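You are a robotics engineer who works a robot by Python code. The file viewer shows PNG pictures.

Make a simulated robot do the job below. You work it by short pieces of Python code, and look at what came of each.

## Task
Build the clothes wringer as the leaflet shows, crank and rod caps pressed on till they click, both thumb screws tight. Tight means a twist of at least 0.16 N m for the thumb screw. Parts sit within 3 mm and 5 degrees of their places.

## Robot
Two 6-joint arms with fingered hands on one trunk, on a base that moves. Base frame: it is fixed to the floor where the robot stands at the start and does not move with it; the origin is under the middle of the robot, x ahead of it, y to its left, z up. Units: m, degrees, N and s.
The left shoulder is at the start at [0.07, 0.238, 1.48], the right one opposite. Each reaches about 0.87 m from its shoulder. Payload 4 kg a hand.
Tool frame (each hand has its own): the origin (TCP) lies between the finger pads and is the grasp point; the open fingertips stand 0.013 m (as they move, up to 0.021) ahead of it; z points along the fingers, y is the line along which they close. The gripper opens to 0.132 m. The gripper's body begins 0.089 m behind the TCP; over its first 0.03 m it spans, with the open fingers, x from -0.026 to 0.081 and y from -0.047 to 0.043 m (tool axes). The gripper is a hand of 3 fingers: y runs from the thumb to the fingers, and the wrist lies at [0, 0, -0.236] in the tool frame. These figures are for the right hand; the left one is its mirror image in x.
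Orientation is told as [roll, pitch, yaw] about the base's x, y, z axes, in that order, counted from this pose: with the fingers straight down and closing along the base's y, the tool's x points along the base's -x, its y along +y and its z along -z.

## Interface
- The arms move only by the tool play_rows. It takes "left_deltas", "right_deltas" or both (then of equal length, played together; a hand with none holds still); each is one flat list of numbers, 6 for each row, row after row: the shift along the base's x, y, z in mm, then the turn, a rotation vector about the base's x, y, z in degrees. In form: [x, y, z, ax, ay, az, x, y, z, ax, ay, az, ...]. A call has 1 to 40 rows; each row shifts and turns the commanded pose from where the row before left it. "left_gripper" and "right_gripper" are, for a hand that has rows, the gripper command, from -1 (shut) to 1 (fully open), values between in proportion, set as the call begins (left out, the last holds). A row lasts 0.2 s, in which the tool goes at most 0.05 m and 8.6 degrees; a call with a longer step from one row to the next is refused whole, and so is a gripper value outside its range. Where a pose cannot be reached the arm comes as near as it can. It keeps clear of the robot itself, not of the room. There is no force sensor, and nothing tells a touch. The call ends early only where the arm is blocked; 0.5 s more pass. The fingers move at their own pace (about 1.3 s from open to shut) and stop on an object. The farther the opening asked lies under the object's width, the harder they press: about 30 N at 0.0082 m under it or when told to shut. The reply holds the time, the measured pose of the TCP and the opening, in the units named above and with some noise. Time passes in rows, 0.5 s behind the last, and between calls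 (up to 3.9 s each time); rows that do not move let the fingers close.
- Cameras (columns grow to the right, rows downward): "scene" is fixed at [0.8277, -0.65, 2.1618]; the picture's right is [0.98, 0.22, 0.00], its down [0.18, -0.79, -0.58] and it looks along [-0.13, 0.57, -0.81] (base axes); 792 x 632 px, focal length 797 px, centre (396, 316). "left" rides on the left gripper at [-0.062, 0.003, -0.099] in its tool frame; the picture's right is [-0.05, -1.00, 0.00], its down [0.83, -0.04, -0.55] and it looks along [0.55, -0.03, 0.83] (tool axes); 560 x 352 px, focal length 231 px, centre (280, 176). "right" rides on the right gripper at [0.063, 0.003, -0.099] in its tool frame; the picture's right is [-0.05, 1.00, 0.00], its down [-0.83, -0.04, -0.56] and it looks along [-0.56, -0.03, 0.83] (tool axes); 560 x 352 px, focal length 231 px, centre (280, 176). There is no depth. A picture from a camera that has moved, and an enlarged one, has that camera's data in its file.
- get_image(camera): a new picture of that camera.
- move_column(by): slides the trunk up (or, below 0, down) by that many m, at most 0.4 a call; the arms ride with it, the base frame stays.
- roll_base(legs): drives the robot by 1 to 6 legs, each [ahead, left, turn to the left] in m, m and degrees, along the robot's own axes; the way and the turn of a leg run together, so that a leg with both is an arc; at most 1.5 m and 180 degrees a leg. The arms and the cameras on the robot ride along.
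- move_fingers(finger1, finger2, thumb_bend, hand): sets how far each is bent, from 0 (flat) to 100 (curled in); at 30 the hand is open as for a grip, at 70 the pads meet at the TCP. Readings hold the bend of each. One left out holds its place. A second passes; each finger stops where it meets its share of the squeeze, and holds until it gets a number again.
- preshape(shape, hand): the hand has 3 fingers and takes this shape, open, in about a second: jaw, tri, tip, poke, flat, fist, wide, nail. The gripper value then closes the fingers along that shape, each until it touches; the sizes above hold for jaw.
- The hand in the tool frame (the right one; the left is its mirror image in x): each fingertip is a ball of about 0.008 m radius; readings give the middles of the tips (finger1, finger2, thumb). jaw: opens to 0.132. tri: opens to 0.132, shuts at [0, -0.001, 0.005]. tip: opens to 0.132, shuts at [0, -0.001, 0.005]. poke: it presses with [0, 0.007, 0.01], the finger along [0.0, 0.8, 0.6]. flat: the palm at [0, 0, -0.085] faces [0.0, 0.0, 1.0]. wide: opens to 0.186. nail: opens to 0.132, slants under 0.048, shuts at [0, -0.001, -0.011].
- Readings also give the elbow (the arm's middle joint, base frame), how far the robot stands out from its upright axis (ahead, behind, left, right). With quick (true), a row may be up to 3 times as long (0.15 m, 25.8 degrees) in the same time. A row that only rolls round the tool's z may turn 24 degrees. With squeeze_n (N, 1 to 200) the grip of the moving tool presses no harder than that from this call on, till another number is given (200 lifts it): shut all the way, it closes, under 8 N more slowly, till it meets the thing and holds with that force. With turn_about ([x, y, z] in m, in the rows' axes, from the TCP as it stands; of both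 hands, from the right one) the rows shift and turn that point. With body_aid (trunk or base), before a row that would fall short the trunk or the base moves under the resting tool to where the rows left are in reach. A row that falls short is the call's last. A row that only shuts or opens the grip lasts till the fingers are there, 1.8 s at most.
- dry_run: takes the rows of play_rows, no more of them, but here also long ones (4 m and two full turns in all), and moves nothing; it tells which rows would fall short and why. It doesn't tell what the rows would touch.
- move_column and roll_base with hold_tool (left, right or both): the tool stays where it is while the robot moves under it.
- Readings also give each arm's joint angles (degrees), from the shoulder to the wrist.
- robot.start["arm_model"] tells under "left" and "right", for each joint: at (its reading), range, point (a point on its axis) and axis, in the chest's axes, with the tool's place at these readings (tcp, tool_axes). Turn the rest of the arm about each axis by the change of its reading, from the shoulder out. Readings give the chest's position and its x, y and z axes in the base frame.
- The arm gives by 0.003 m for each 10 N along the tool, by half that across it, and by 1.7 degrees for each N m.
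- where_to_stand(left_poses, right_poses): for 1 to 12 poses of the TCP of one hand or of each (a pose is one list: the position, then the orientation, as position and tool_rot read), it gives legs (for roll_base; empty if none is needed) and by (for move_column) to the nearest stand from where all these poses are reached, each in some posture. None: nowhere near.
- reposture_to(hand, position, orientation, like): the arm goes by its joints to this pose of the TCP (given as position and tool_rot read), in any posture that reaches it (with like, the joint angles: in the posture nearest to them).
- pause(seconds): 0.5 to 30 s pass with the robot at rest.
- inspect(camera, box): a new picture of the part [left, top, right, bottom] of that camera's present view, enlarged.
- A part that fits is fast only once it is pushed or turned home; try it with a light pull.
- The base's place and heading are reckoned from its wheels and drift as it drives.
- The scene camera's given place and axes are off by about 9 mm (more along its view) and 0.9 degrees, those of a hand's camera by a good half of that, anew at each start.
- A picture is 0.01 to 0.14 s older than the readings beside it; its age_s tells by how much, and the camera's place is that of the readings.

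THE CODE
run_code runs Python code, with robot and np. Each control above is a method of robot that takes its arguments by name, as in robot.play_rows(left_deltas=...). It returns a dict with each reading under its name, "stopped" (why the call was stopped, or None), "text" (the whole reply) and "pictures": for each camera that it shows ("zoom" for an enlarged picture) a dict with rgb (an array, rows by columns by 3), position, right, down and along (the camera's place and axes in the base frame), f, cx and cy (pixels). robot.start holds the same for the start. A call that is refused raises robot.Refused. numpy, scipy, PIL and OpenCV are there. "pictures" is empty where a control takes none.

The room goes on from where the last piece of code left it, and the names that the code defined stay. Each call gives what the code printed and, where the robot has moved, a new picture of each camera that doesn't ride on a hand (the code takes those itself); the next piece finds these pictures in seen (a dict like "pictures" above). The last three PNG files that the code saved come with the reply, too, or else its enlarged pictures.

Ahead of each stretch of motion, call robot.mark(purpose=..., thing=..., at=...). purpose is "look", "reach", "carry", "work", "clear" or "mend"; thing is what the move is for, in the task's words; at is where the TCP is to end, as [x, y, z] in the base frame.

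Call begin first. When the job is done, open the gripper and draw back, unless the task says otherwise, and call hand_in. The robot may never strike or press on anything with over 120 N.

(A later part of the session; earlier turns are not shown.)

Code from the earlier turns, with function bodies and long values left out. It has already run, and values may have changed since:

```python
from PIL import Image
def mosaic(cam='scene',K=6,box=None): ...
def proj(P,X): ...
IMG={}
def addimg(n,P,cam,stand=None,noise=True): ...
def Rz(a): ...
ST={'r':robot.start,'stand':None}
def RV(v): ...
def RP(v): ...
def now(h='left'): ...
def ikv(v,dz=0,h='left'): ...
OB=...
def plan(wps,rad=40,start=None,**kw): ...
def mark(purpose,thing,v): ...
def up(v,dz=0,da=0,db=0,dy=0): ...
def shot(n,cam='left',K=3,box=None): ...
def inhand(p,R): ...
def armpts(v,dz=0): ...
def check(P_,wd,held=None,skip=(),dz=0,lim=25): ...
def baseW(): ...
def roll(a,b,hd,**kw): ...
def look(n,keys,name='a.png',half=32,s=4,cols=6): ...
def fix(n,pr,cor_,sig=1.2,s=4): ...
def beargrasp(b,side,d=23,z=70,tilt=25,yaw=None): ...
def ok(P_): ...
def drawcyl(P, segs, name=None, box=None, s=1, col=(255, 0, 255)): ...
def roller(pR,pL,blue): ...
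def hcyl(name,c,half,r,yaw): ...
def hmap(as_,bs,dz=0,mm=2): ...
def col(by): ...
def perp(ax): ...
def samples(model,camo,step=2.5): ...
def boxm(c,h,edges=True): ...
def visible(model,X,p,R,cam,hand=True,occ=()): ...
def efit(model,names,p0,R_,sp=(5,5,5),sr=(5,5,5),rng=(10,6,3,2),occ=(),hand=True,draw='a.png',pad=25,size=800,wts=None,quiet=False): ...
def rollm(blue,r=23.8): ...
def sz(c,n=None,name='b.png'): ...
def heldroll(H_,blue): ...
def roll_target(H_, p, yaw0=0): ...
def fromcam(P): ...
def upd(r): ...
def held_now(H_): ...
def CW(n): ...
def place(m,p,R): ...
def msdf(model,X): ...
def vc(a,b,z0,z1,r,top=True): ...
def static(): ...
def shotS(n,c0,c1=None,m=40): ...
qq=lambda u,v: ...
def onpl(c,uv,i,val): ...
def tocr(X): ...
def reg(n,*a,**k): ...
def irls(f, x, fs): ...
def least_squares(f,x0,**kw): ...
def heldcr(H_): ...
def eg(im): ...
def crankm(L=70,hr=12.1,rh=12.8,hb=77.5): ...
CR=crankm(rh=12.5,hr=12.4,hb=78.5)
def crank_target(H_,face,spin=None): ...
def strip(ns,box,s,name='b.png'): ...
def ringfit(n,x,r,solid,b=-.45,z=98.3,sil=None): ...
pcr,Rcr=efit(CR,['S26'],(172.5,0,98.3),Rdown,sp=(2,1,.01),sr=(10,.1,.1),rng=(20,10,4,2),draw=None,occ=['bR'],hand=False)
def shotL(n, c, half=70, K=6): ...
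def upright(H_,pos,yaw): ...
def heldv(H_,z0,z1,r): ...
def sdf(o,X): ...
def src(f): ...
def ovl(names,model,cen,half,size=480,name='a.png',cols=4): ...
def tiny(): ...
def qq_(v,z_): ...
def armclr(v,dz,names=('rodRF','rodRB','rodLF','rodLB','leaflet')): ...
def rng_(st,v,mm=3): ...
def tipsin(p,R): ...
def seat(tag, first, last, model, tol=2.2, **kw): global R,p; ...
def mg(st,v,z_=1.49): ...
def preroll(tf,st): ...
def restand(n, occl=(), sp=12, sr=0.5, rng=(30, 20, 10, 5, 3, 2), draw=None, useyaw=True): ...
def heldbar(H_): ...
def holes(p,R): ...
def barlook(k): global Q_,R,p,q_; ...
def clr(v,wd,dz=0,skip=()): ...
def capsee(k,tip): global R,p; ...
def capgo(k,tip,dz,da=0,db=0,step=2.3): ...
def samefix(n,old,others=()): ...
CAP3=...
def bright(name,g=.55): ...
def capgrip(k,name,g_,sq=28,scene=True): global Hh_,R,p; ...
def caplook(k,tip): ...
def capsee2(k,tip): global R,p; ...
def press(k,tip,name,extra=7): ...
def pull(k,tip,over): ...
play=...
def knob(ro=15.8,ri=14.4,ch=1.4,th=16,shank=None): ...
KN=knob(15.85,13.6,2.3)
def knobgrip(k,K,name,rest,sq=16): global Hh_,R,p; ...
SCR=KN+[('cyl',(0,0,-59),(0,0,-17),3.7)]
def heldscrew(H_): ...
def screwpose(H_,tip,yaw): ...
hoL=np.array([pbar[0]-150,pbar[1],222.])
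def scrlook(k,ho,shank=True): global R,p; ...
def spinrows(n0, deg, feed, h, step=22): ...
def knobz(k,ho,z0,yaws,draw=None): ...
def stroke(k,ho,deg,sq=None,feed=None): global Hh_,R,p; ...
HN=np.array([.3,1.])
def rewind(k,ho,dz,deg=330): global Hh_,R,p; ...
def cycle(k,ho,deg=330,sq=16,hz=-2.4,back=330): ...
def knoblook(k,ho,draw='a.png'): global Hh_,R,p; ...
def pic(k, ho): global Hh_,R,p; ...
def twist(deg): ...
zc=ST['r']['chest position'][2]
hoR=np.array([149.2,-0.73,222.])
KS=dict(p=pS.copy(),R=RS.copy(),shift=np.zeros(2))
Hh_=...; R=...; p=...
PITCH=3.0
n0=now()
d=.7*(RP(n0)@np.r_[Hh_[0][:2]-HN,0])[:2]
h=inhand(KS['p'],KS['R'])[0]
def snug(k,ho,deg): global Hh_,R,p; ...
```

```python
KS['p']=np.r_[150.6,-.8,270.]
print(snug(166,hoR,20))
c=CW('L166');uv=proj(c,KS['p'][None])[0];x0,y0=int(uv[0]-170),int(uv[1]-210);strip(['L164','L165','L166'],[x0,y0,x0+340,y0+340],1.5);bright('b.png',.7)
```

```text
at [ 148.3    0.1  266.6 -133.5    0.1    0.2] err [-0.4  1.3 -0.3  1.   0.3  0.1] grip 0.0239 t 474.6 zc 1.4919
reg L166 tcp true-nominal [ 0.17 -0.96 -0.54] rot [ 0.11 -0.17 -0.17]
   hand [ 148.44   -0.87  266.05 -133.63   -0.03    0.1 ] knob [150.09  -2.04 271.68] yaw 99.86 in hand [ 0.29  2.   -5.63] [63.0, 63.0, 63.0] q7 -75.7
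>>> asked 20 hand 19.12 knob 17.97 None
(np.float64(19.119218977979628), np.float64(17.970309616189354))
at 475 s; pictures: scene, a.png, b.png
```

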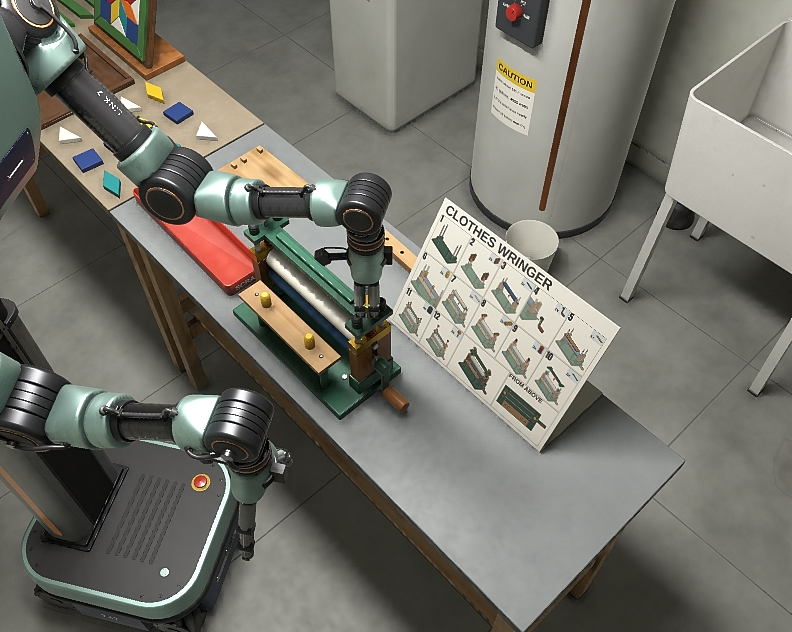

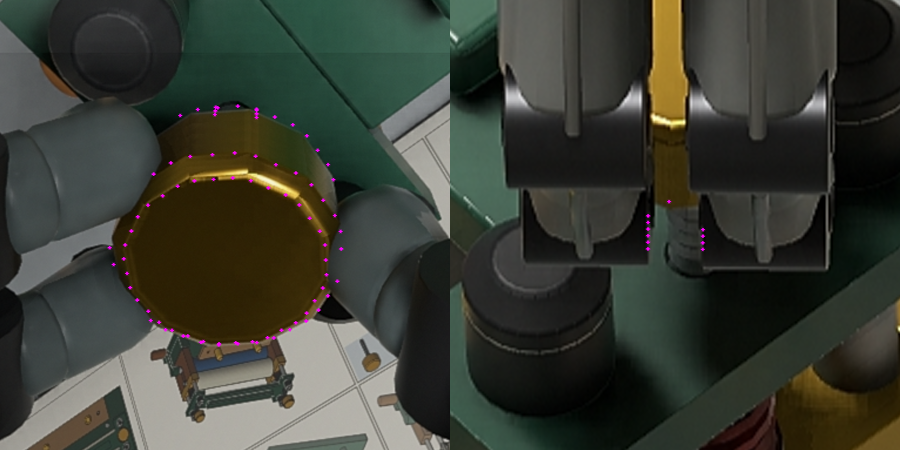

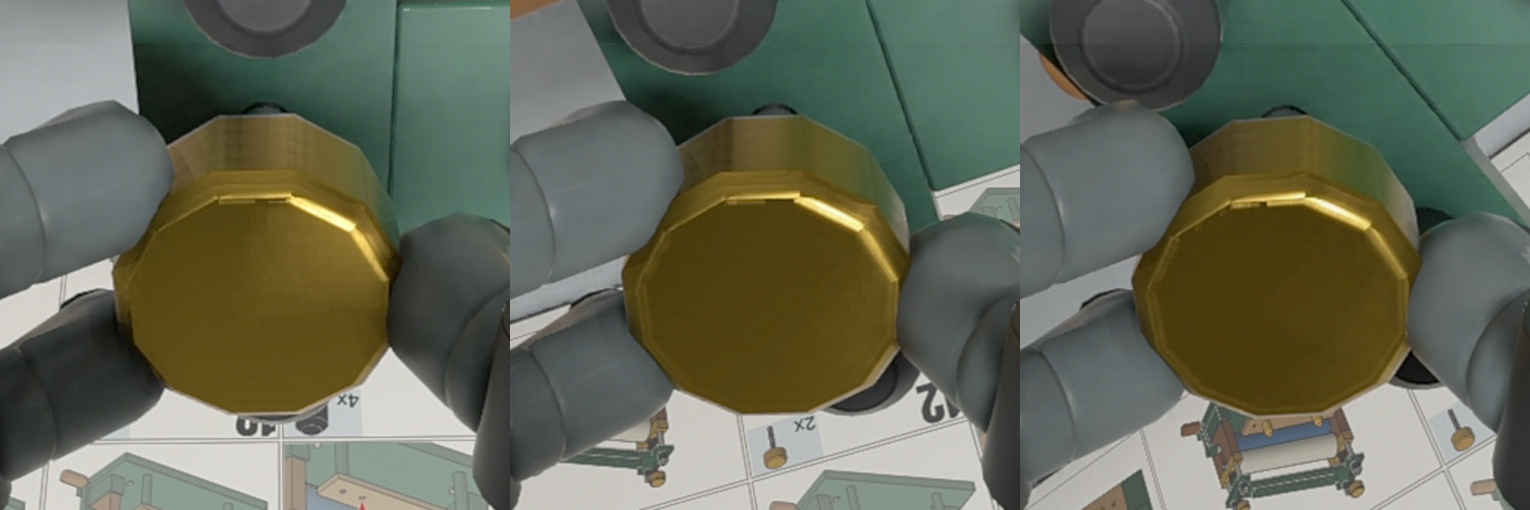

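```python
KS['p']=np.r_[150.6,-.8,270.]
print(snug(167,hoR,10))
strip(['L165','L166','L167'],[x0,y0,x0+340,y0+340],1.5);bright('b.png',.7)
print([ (IMG[n].get('r0',IMG[n]['r'])['left_joint angles'],IMG[n].get('r0',IMG[n]['r'])['left_tool_rot']) for n in ('L164','L165','L166','L167')])
```

```text
at [ 146.7   -0.4  266.3 -143.1    0.1    0.2] err [-1.8  0.4  0.4  0.5  0.1  0.1] grip 0.0241 t 475.4 zc 1.4919
reg L167 tcp true-nominal [ 0.46 -0.2   1.45] rot [ 0.18 -0.27  0.39]
   hand [ 147.21   -0.55  267.8  -142.76   -0.2     0.04] knob [149.05  -1.59 272.82] yaw 92.93 in hand [ 0.85  1.95 -5.02] [63.0, 63.0, 63.0] q7 -85.4
>>> asked 10 hand 9.12 knob 6.92 None
(np.float64(9.123112057344144), np.float64(6.923932962737979))
[([33.4, -5.1, 0.0, 70.2, -4.5, -103.7, -36.0], [np.float64(-0.1153860493445172), np.float64(-0.019960119221635163), np.float64(-128.7169949951187)]), ([33.3, -5.0, 0.0, 70.5, -4.2, -103.8, -56.2], [np.float64(0.08793293022286865), np.float64(-0.07183589485580198), np.float64(-149.0285743519147)]), ([33.5, -5.0, 0.0, 70.2, -4.2, -103.7, -75.7], [np.float64(0.03696438839731814), np.float64(-0.2513693516922671), np.float64(-168.52021932526344)]), ([33.6, -4.9, 0.0, 70.0, -4.2, -103.6, -85.4], [np.float64(0.13264732134931467), np.float64(-0.191335445856109), np.float64(-178.20304813691737)])]
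at 475 s; pictures: scene, a.png, b.png
```

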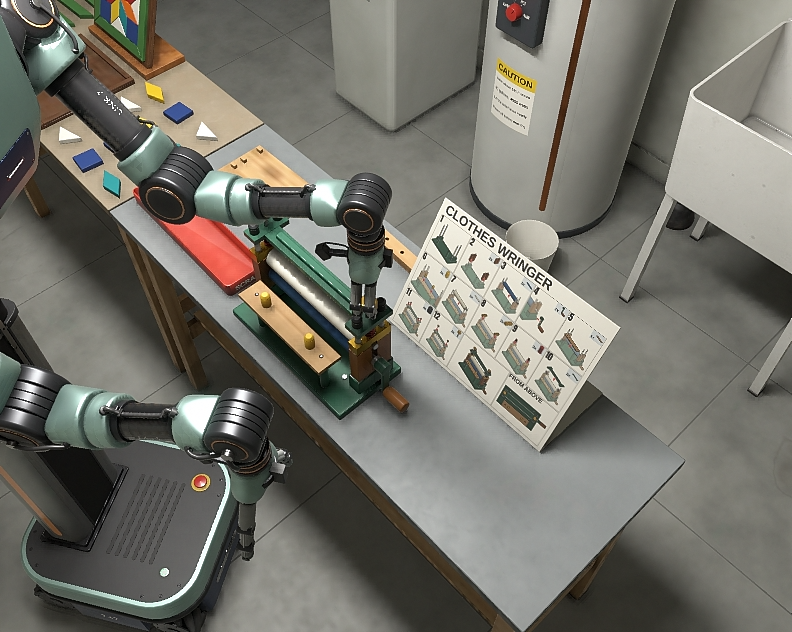

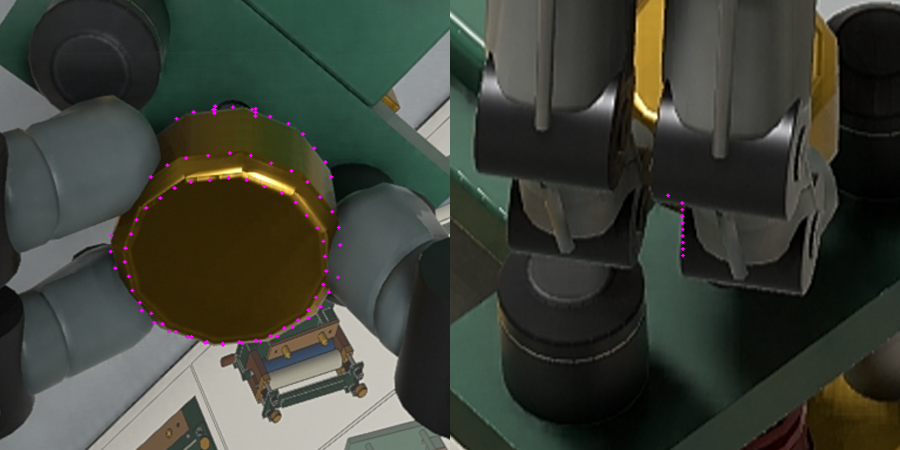

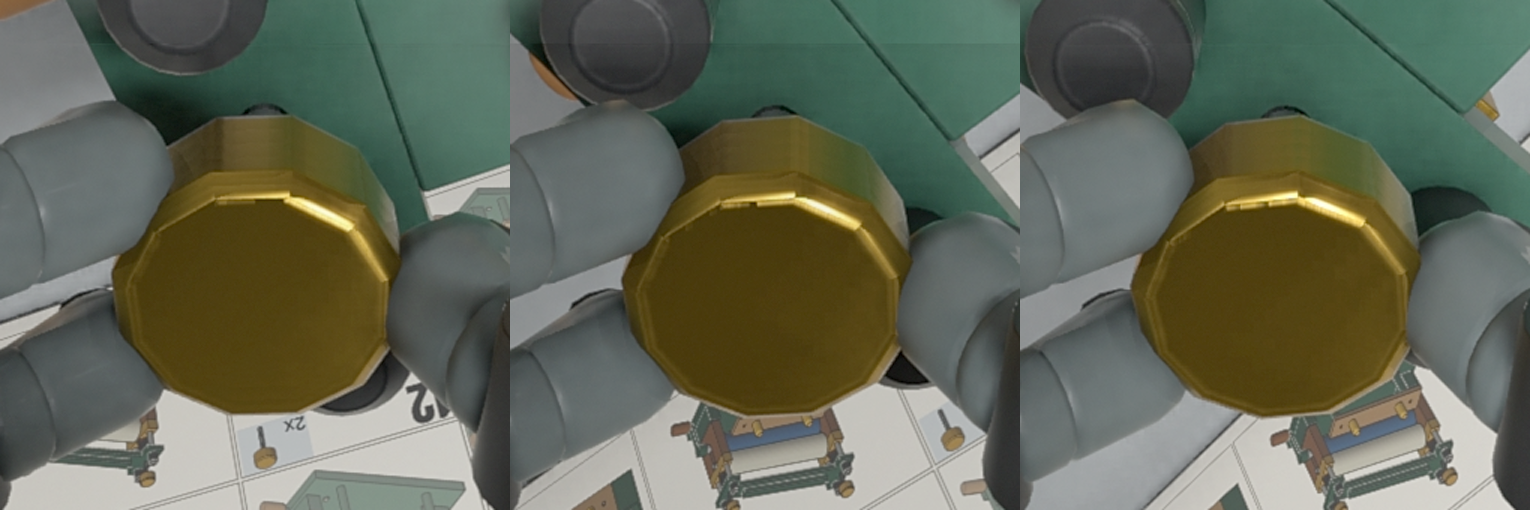

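```python
KS['p']=np.r_[150.2,-.8,270.]
print(snug(168,hoR,8))
strip(['L166','L167','L168'],[x0,y0,x0+340,y0+340],1.5);bright('b.png',.7)
print([ (IMG[n].get('r0',IMG[n]['r'])['left_joint angles'],round(float(IMG[n].get('r0',IMG[n]['r'])['left_tool_rot'][2]),2)) for n in ('L165','L166','L167','L168')])
```

```text
at [ 149.7    1.6  265.6 -150.8    0.     0.2] err [ 2.4  2.  -2.1 -0.   0.2  0.1] grip 0.0239 t 476.2 zc 1.4919
reg L168 tcp true-nominal [-1.52 -1.34  2.56] rot [ 0.23 -0.28  0.48]
   hand [ 148.14    0.23  268.17 -150.29   -0.23   -0.05] knob [149.13  -1.24 272.57] yaw 91.36 in hand [ 0.15  1.77 -4.4 ] [63.0, 64.0, 63.0] q7 -93.0
>>> asked 8 hand 7.53 knob 1.57 None
(np.float64(7.533428546887876), np.float64(1.5673268500227664))
[([33.3, -5.0, 0.0, 70.5, -4.2, -103.8, -56.2], -149.03), ([33.5, -5.0, 0.0, 70.2, -4.2, -103.7, -75.7], -168.52), ([33.6, -4.9, 0.0, 70.0, -4.2, -103.6, -85.4], -178.2), ([33.6, -4.9, 0.0, 69.9, -4.1, -103.5, -93.0], 174.18)]
at 476 s; pictures: scene, a.png, b.png
```

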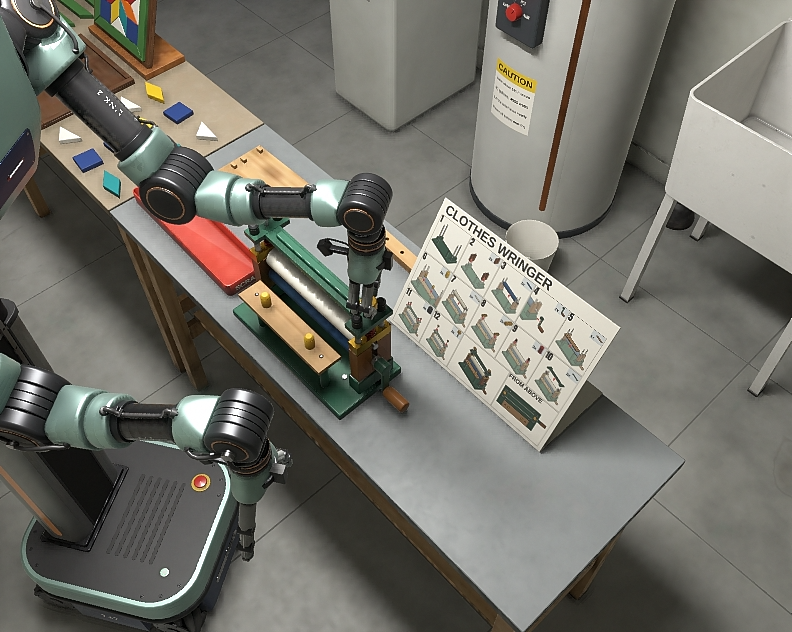

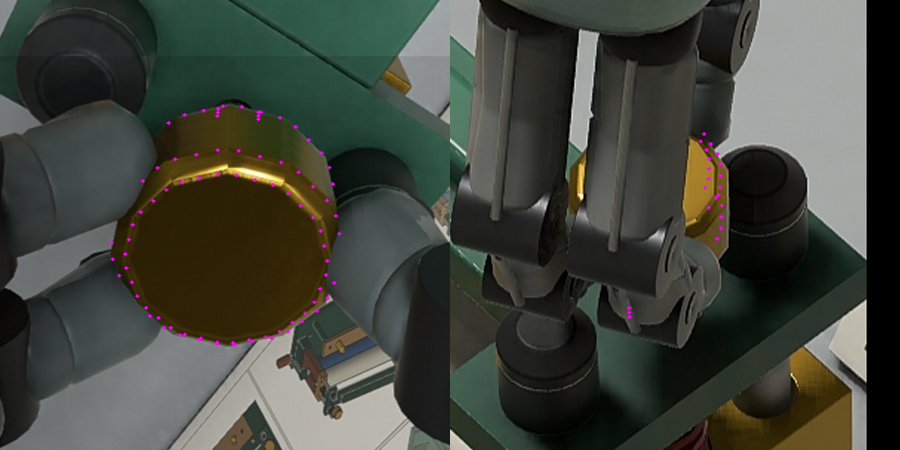

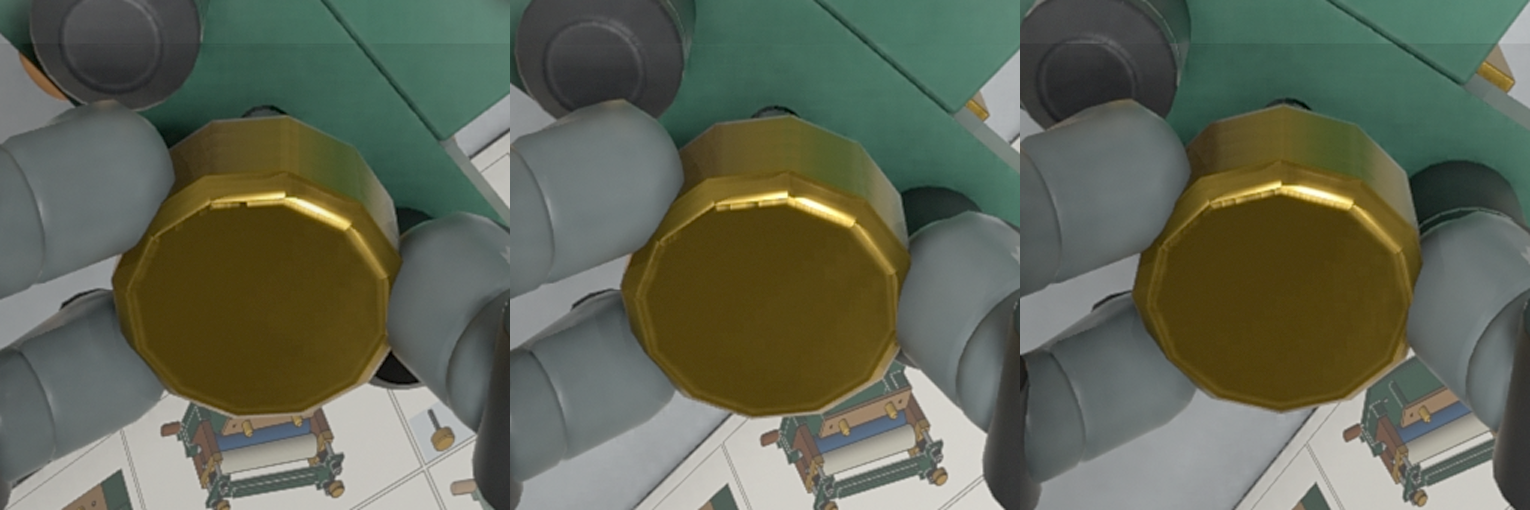

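```python
OB['knobR']=('c',150,-.5,15.3,254,270)
n0=now();print(n0)
for e in [(40,-130,390,-120,-22,-22),(20,-150,400,-110,-28,-25),(0,-120,400,-110,-25,-25),(60,-150,380,-120,-25,-20),(40,-170,380,-120,-30,-28)]:
    print(e,qq_(np.array(e,float),zc))
e=np.array((30,-150,390,-115,-28,-26),float)
P=plan([up(n0,34),np.array([120,-30,335,-142,-9,-8.]),e],rad=22)
print(P.round(1));check(P,45,lim=40);print(ok(P));print([round(float(ikv(v)[1]),1) for v in P])
```

```text
[ 148.1374    0.2306  268.1652 -150.2903   -0.2309   -0.0486]
(40, -130, 390, -120, -22, -22) None
(20, -150, 400, -110, -28, -25) None
(0, -120, 400, -110, -25, -25) None
(60, -150, 380, -120, -25, -20) None
(40, -170, 380, -120, -30, -28) None
[[ 148.1    0.2  268.2 -150.3   -0.2   -0. ]
 [ 147.9   -0.   286.5 -150.2   -0.3   -0.1]
 [ 140.5   -7.9  310.6 -148.    -2.6   -2.2]
 [ 126.2  -23.5  327.5 -143.8   -7.    -6.2]
 [ 108.8  -44.9  341.8 -138.6  -11.4  -10.2]
 [  90.   -70.   353.3 -133.   -15.3  -14. ]
 [  71.7  -94.5  364.5 -127.5  -19.2  -17.7]
 [  56.3 -115.   374.  -122.9  -22.5  -20.7]
 [  44.2 -131.1  381.3 -119.3  -25.   -23.2]
 [  35.4 -142.8  386.7 -116.6  -26.9  -24.9]
 [  30.  -150.   390.  -115.   -28.   -26. ]]
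rows 10 clear {'rodRF': (18, 0.0, 12), 'rodRB': (20, 0.0, 24), 'barW': (33, 0.0, 24), 'barRib': (34, 0.0, 24), 'barR': (33, 0.0, 24), 'capRB': (12, 0.0, 24), 'capRF': (10, 0.0, 12), 'knobR': (7, 0.3, 0)} | joint margin -99.0 at 8 None q7 [-93, -89, None]
left hand would fall short: row 4, 5, 6, 7, 8, 9, 10 (row 4: the arm would meet the robot's body; short by 0.018 m and 5.0 degrees; no clear posture reaches the last pose from here; it does with the base -0.141 m ahead and -0.141 to the left; it does with the tool turned by [-23.0, 9.0, -17.0] degrees about the base axes; with body_aid the robot looks for a place from which the rows are in reach)
left fingertips at the last pose, as now bent (base frame): [[0.428, 0.105, 1.165], [0.443, 0.118, 1
False
[11.7, 8.8, 5.5, 5.2, 7.1, -0.4, -13.7, -33.2, -99.0, -99.0, -99.0]
at 476 s; pictures: scene
```

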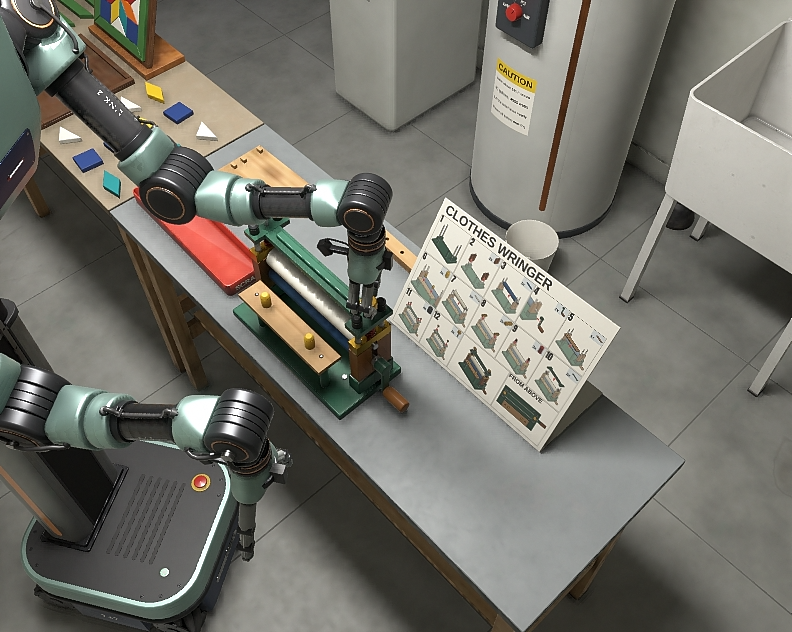

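```python
for e in [(40,70,400,-160,-12,-14),(0,120,400,-160,-10,-14),(0,150,400,-170,-8,-12),(-40,150,400,-170,-8,-14),(-20,170,390,-175,-5,-10),(80,100,420,-160,-14,-14)]:
    print(e,qq_(np.array(e,float),zc))
e=np.array((0,160,400,-175,-8,-12),float)
P=plan([up(n0,34),np.array([125,35,340,-156,-4,-5.]),e],rad=22)
print(P.round(1));check(P,45,lim=40);print(ok(P));print([round(float(ikv(v)[1]),1) for v in P]);print(clr(e,90))
```

```text
(40, 70, 400, -160, -12, -14) ([22.0, 15.0, 112.0, 11.0, -115.0, -101.0], 0)
(0, 120, 400, -160, -10, -14) ([21.0, 28.0, 109.0, 24.0, -112.0, -98.0], 3)
(0, 150, 400, -170, -8, -12) ([26.0, 30.0, 101.0, 25.0, -112.0, -111.0], 3)
(-40, 150, 400, -170, -8, -14) ([18.0, 39.0, 108.0, 34.0, -108.0, -106.0], 7)
(-20, 170, 390, -175, -5, -10) ([26.0, 33.0, 96.0, 28.0, -111.0, -118.0], 4)
(80, 100, 420, -160, -14, -14) ([30.0, 13.0, 102.0, 10.0, -112.0, -103.0], 3)
[[ 148.1    0.2  268.2 -150.3   -0.2   -0. ]
 [ 148.     0.5  285.8 -150.3   -0.3   -0.1]
 [ 142.8    8.3  310.  -151.6   -1.1   -1.2]
 [ 128.2   29.6  333.4 -155.1   -3.3   -4.1]
 [ 105.1   54.9  349.5 -159.    -4.6   -6.1]
 [  79.7   80.3  361.8 -162.9   -5.5   -7.5]
 [  55.2  104.8  373.5 -166.6   -6.2   -8.9]
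 [  34.9  125.1  383.3 -169.7   -6.9  -10. ]
 [  18.9  141.1  390.9 -172.1   -7.4  -10.9]
 [   7.3  152.7  396.5 -173.9   -7.8  -11.6]
 [   0.   160.   400.  -175.    -8.   -12. ]]
rows 10 clear {'rodRF': (18, 0.0, 12), 'rodRB': (20, 0.0, 24), 'barW': (33, 0.0, 24), 'barRib': (34, 0.0, 24), 'barR': (33, 0.0, 24), 'capRB': (12, 0.0, 24), 'capRF': (10, 0.0, 12), 'knobR': (7, 0.3, 0)} | joint margin 1.3 at 6 [  29.   15.   95.   11. -114. -111.] q7 [-93, -108, -117]
True
[11.7, 8.9, 5.7, 3.9, 2.3, 1.4, 1.3, 1.8, 2.7, 3.7, 4.4]
(168, 'knobL', 'arm')
at 476 s; pictures: scene
```

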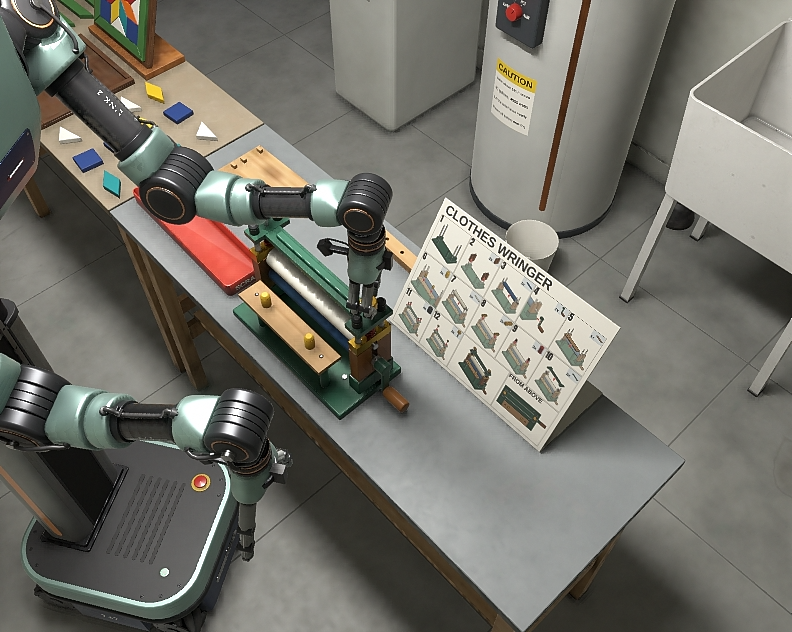

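```python
e=np.array((-40,170,390,-170,-8,-16),float)
P=plan([up(n0,34),np.array([120,40,335,-155,-6,-7.]),e],rad=22)
check(P,48,lim=40);print([round(float(ikv(v)[1]),1) for v in P]);print(clr(e,48))
P=np.vstack([P[0],P])
if ok(P):
    mark('clear','second thumb screw',e);play(P,wd=48)
    shotS('S170',[-190,-110,0],[260,60,290],m=45);shot('L170')
    Image.fromarray(IMG['S170']['P']['rgb']).save('a.png');print(IMG['S170']['P']['rgb'].shape)
    Image.fromarray(IMG['L170']['P']['rgb']).save('b.png')
```

```text
rows 11 clear {'rodRF': (18, 0.0, 12), 'rodRB': (20, 0.0, 24), 'barW': (34, 0.0, 24), 'barRib': (34, 0.0, 24), 'barR': (33, 0.0, 24), 'capRB': (12, 0.0, 24), 'capRF': (10, 0.0, 12), 'knobR': (8, 0.3, 0)} | joint margin 3.6 at 6 [  25.   15.   99.   10. -111. -106.] q7 [-93, -106, -108]
[11.7, 9.0, 6.2, 5.7, 4.9, 3.8, 3.6, 4.4, 5.8, 7.6, 9.2, 10.5]
(183, 'knobL', 12)
at [ -40.5  169.   387.  -171.6   -7.5  -15.9] err [-0.5 -1.  -3.  -1.6  0.5  0.1] grip 0.048 t 479.9 zc 1.4913
(540, 1807, 3)
at 480 s; pictures: scene, a.png, b.png
```

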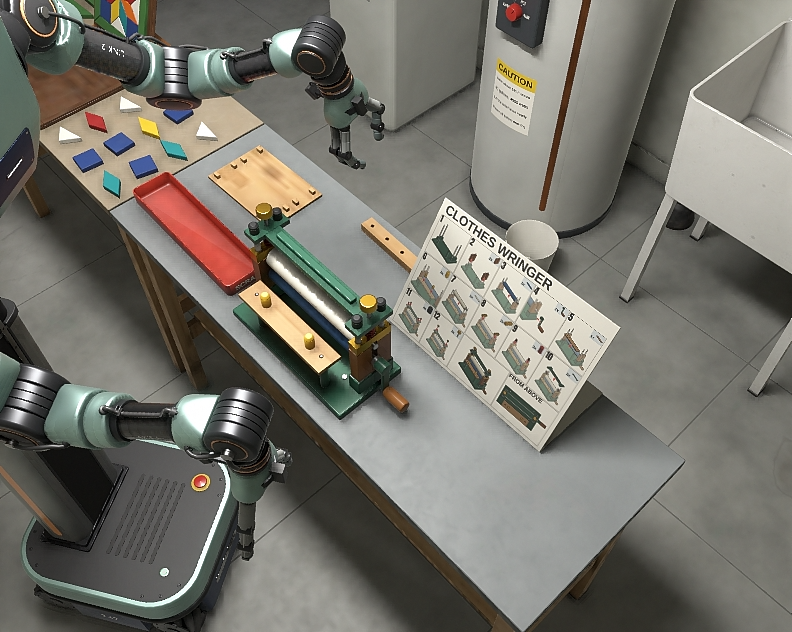

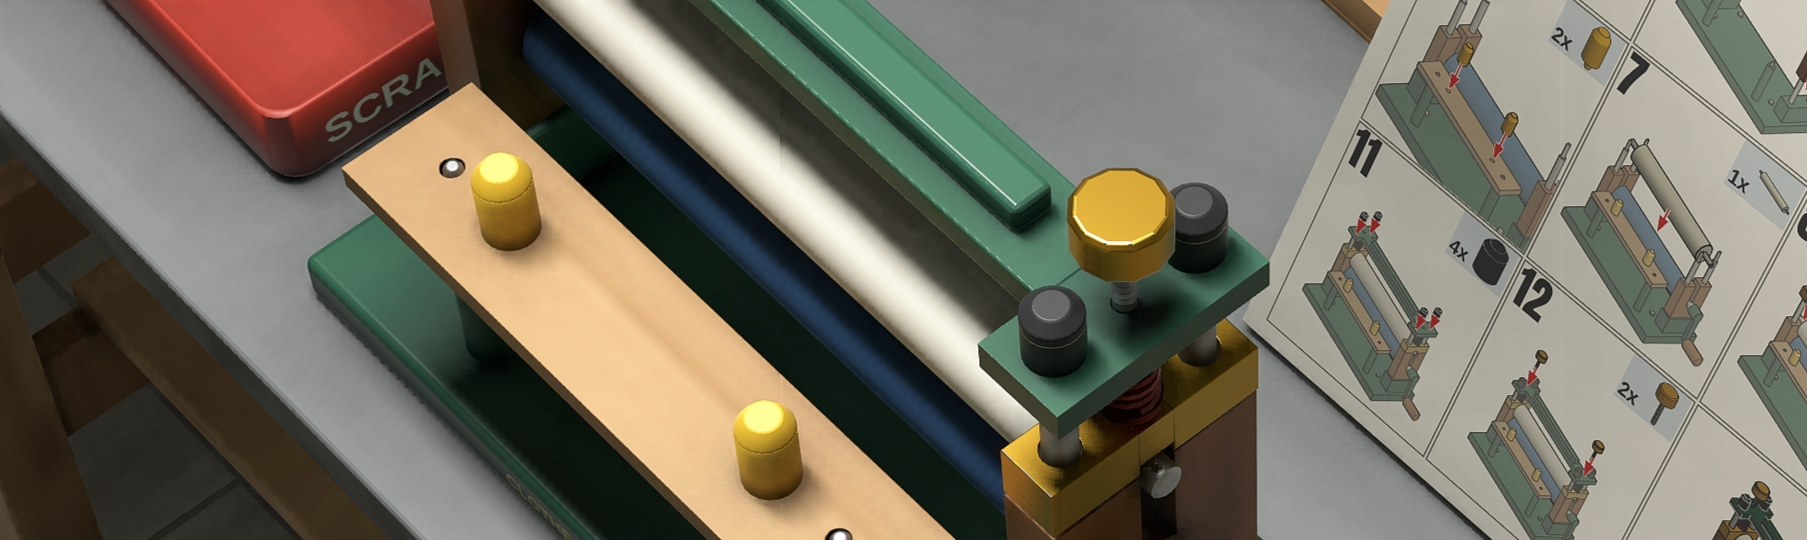

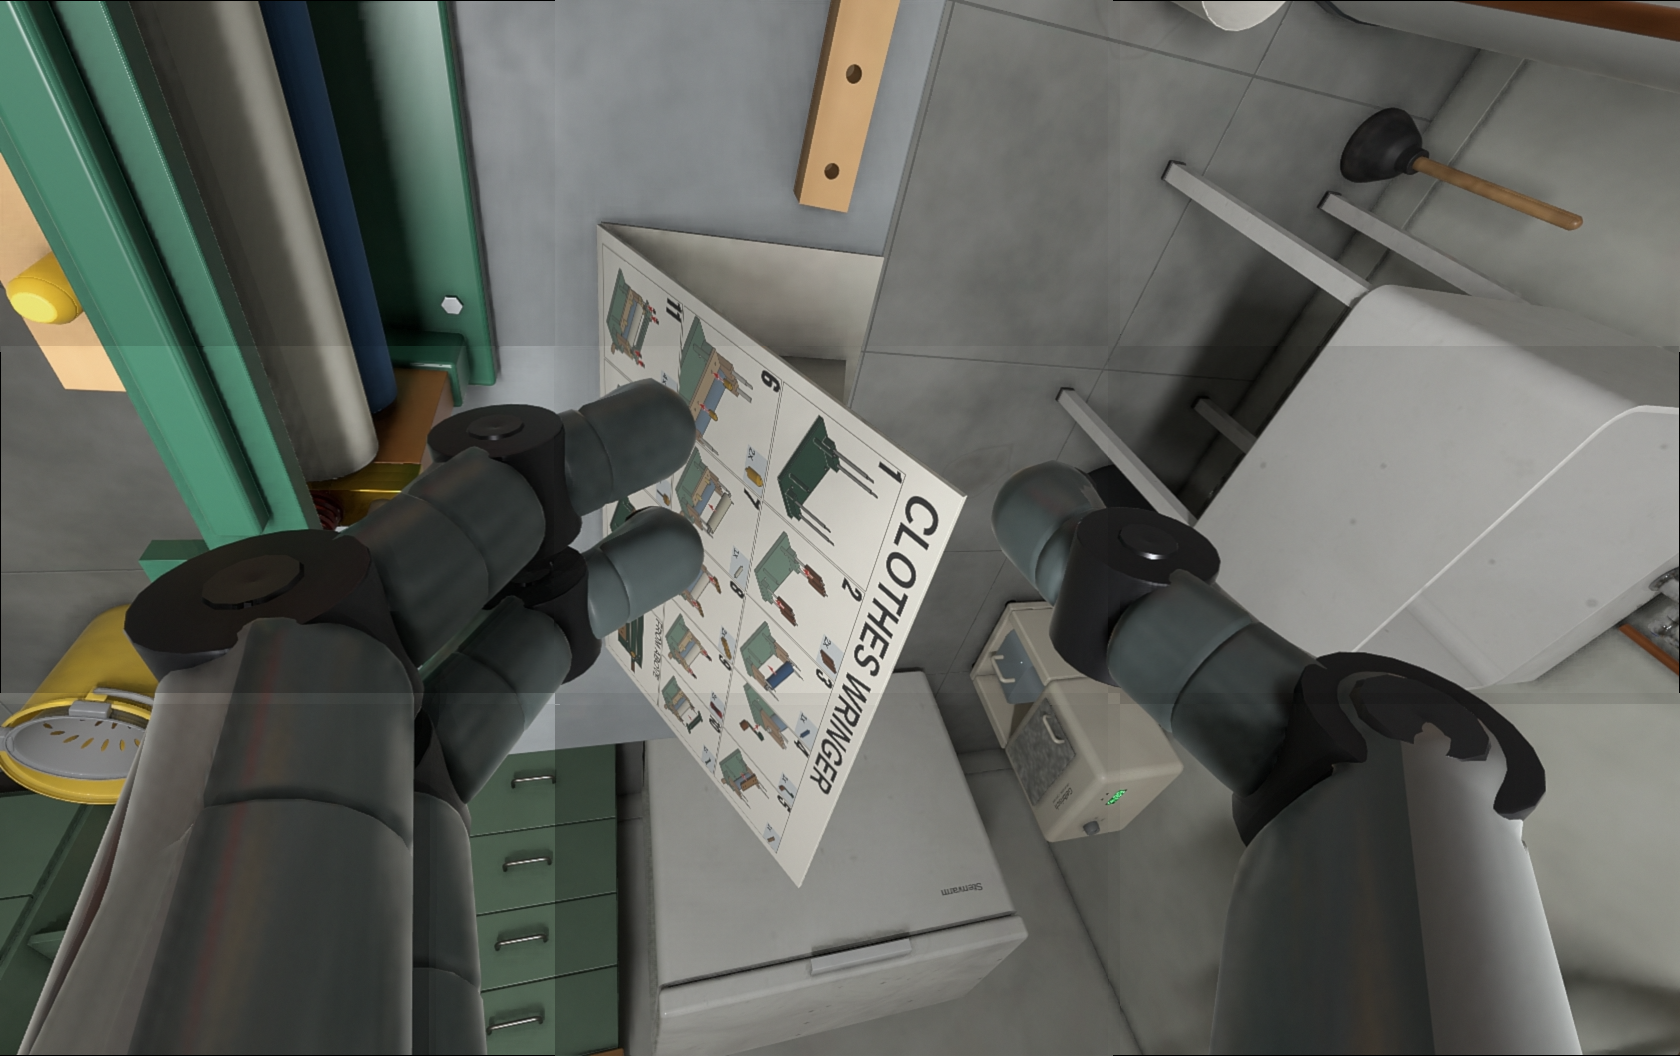

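```python
Pm=mosaic('scene',6,[222.,192.,422.,428.]);addimg('S171',Pm,'scene');IMG['S171']['r']=ST['r']
Image.fromarray(Pm['rgb'][192*6:428*6,222*6:422*6]).save('b.png');bright('b.png',.75)
for ho in (hoL,np.array([149.8,-.6,222])):
    for y in (0,10,20):
        q_,Q_=efit(KN,['S171'],np.r_[ho[:2],270],Rz(y),sp=(.5,.5,4),sr=(.2,.2,6),rng=(12,8,5,3,2),draw=None,quiet=True,hand=False);print(q_.round(2),end=' ')
    print()
q_,Q_=efit(CR,['S171'],pcr,Rcr,sp=(1,1,1),sr=(6,1,1),rng=(10,6,3,2),size=600,pad=40,hand=False,draw='a.png');print(pcr,Rcr.round(3),Q_.round(3))
Pl=mosaic('scene',6,[385.,300.,600.,455.]);Image.fromarray(Pl['rgb'][300*6:455*6,385*6:600*6]).save('c.png')
```

```text
[-149.35    0.62  269.9 ] [-149.22    0.5   270.05] [-149.22    0.52  270.  ] 
[150.    -0.45 268.47] [150.04  -0.49 268.56] [150.13  -0.6  268.77] 
fit [174.34  -1.2  100.69] rot [-1.28 -1.32 -0.87] sd [1.2  1.13 2.62 0.36 0.37 0.49] med px [(104, 0.55)]
[172.8259  -0.2867  98.3007] [[-1.    -0.002  0.003]
 [ 0.002  0.096  0.995]
 [-0.003  0.995 -0.096]] [[-1.    -0.024  0.02 ]
 [ 0.017  0.118  0.993]
 [-0.026  0.993 -0.118]]
at 480 s; pictures: b.png, a.png, c.png
```

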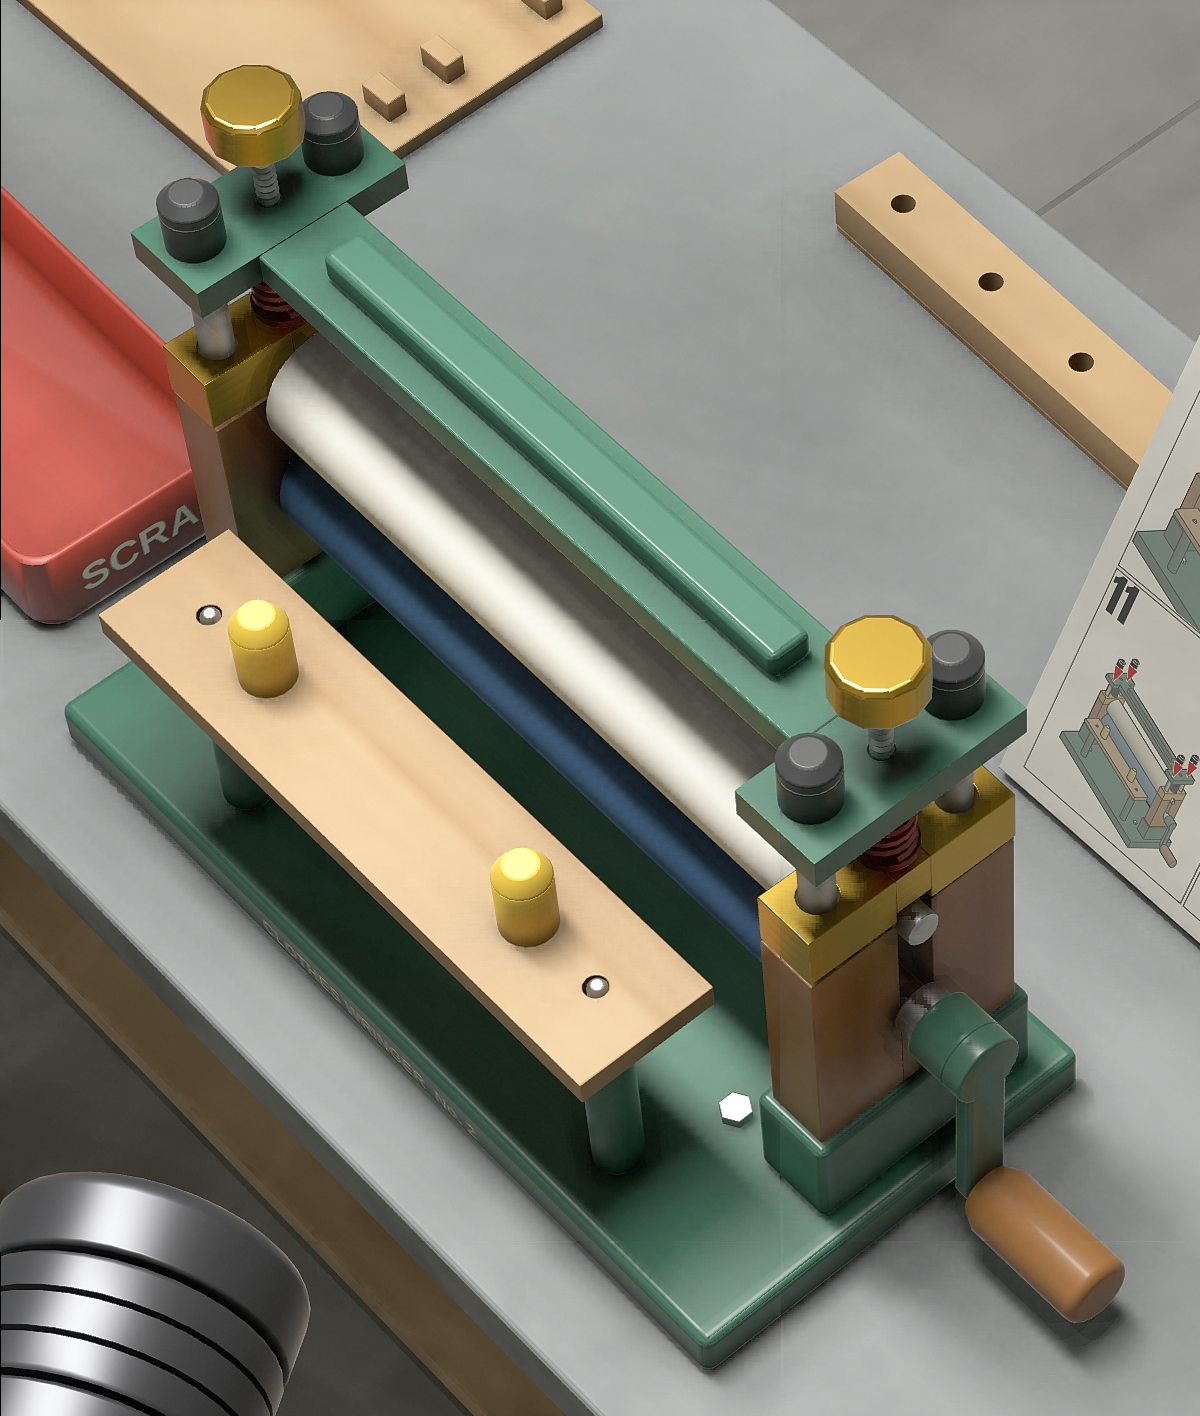

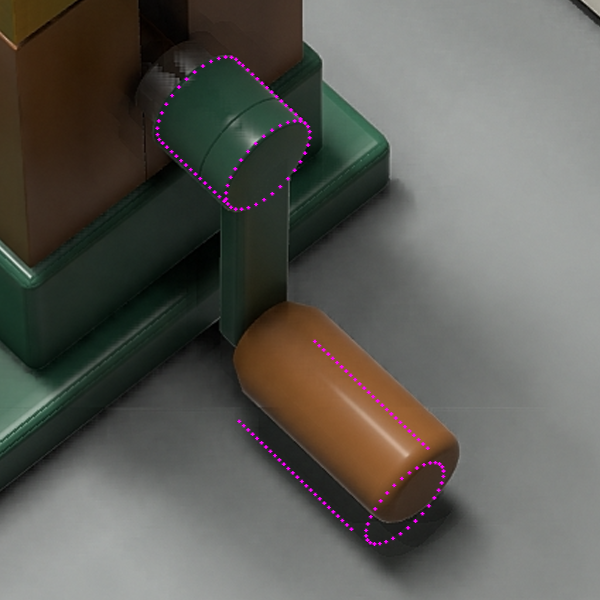

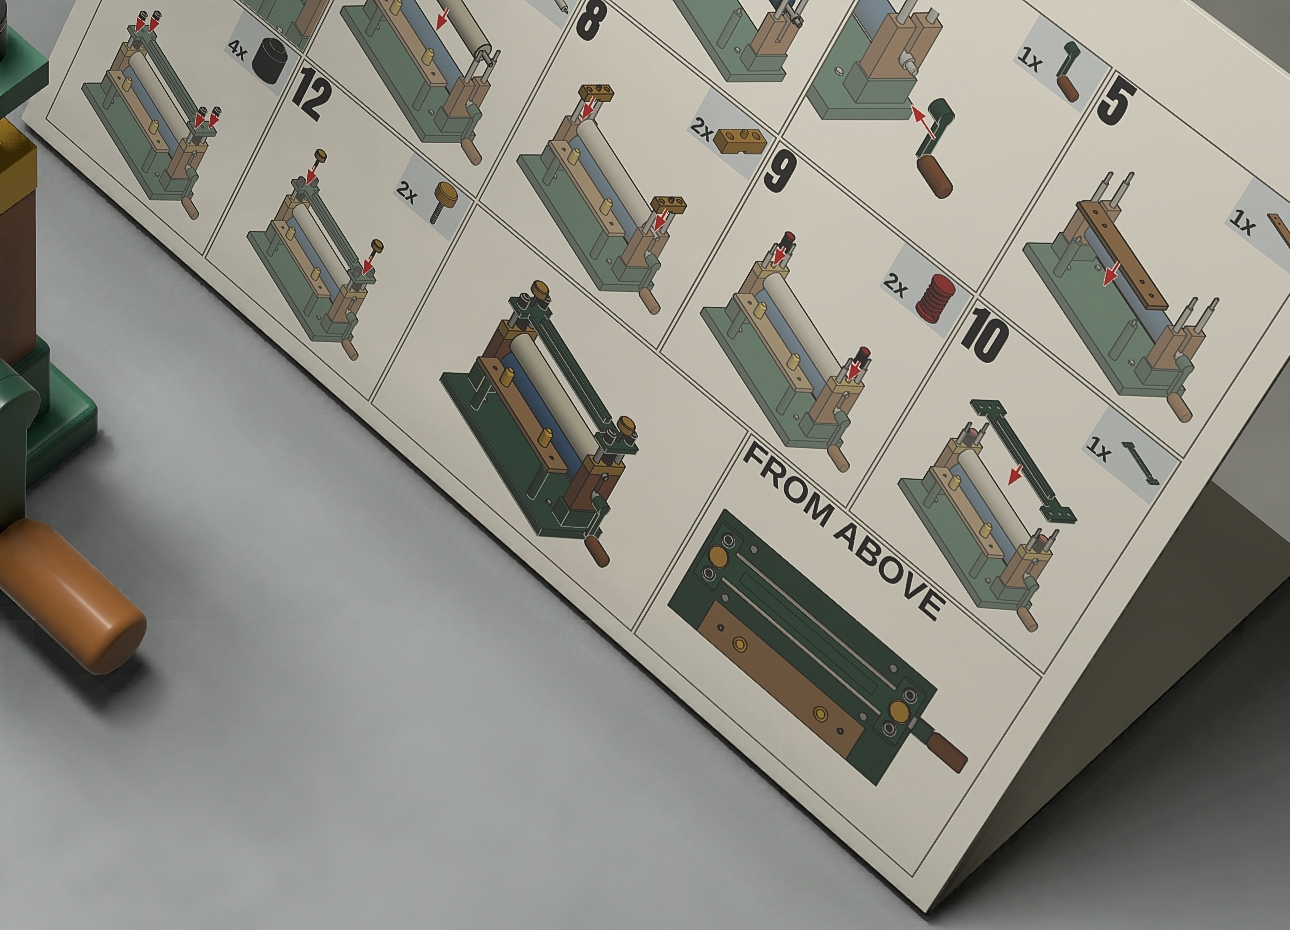

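```python
for ang in (0,3,6,9):
    q_,Q_=efit(CR,['S171'],pcr,RV([ang,0,0])@Rcr,sp=(.5,.5,.5),sr=(6,.3,.3),rng=(10,6,3,2),size=600,pad=40,hand=False,draw='a.png' if ang==6 else None,quiet=True);print(ang,q_.round(1),'off plumb',round(np.degrees(np.arctan2(Q_[1,1],Q_[2,1])),1))
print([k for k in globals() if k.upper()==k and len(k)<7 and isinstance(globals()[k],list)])
```

```text
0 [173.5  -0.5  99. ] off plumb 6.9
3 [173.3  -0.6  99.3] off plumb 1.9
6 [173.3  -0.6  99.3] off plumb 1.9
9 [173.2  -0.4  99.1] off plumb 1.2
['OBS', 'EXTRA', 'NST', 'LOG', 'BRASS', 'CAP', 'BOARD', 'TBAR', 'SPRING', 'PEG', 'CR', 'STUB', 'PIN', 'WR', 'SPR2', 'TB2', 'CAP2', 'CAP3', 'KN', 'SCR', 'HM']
at 480 s; pictures: a.png
```

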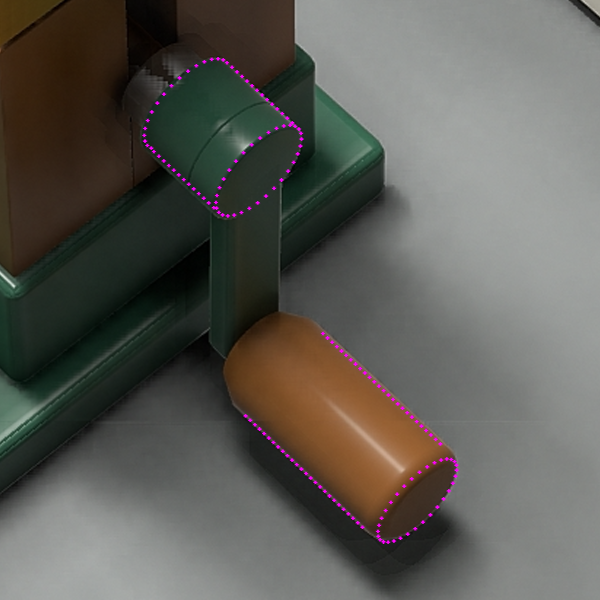

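```python
print(CAP3)
res={}
for s in (-1,1):
    cs=[]
    for t in (-1,1):
        q_,Q_=efit(CAP3,['S171'],[150*s,28*t,223.2],np.eye(3),sp=(2,2,.05),sr=(.2,.2,.2),rng=(10,6,3,2),hand=False,draw=None,quiet=True);cs.append(q_);print('cap',s,t,q_.round(2))
    m=np.mean(cs,0)
    for y in (0,10,20):
        q_,Q_=efit(KN,['S171'],np.r_[m[:2],269.5],Rz(y),sp=(.03,.03,4),sr=(.2,.2,6),rng=(12,8,5,3,2),draw=None,quiet=True,hand=False);print('  knob',q_.round(2))
    res[s]=(cs,q_,Q_)
mdl=[]
for s in (-1,1):
    mdl+=place(KN,res[s][1],res[s][2])
    for c in res[s][0]: mdl+=place(CAP3,c,np.eye(3))
ovl(['S171'],mdl,[-150,0,240],60,size=700,name='a.png');ovl(['S171'],mdl,[150,0,240],60,size=700,name='b.png')
Image.fromarray(np.hstack([np.array(Image.open(n)) for n in('a.png','b.png')])).save('a.png');bright('a.png',.7)
```

```text
[('cyl', (0, 0, 0), (0, 0, 18.3), 10), ('circ', (0, 0, 0), (0, 0, 1), 10), ('circ', (0, 0, 18.5), (0, 0, 1), 9.9), ('circ', (0, 0, 15.3), (0, 0, 1), 10), ('scyl', (0, 0, 18.5), (0, 0, 22), 5.5), ('circ', (0, 0, 22), (0, 0, 1), 5.5)]
cap -1 -1 [-149.91  -28.    223.2 ]
cap -1 1 [-149.98   27.92  223.2 ]
  knob [-149.86    0.1   269.64]
  knob [-149.88    0.07  269.71]
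  knob [-149.89    0.05  269.67]
cap 1 -1 [149.81 -27.84 223.2 ]
cap 1 1 [149.73  28.06 223.2 ]
  knob [149.71   0.04 267.75]
  knob [149.72   0.04 267.74]
  knob [149.71   0.04 267.89]
at 480 s; pictures: b.png, a.png
```

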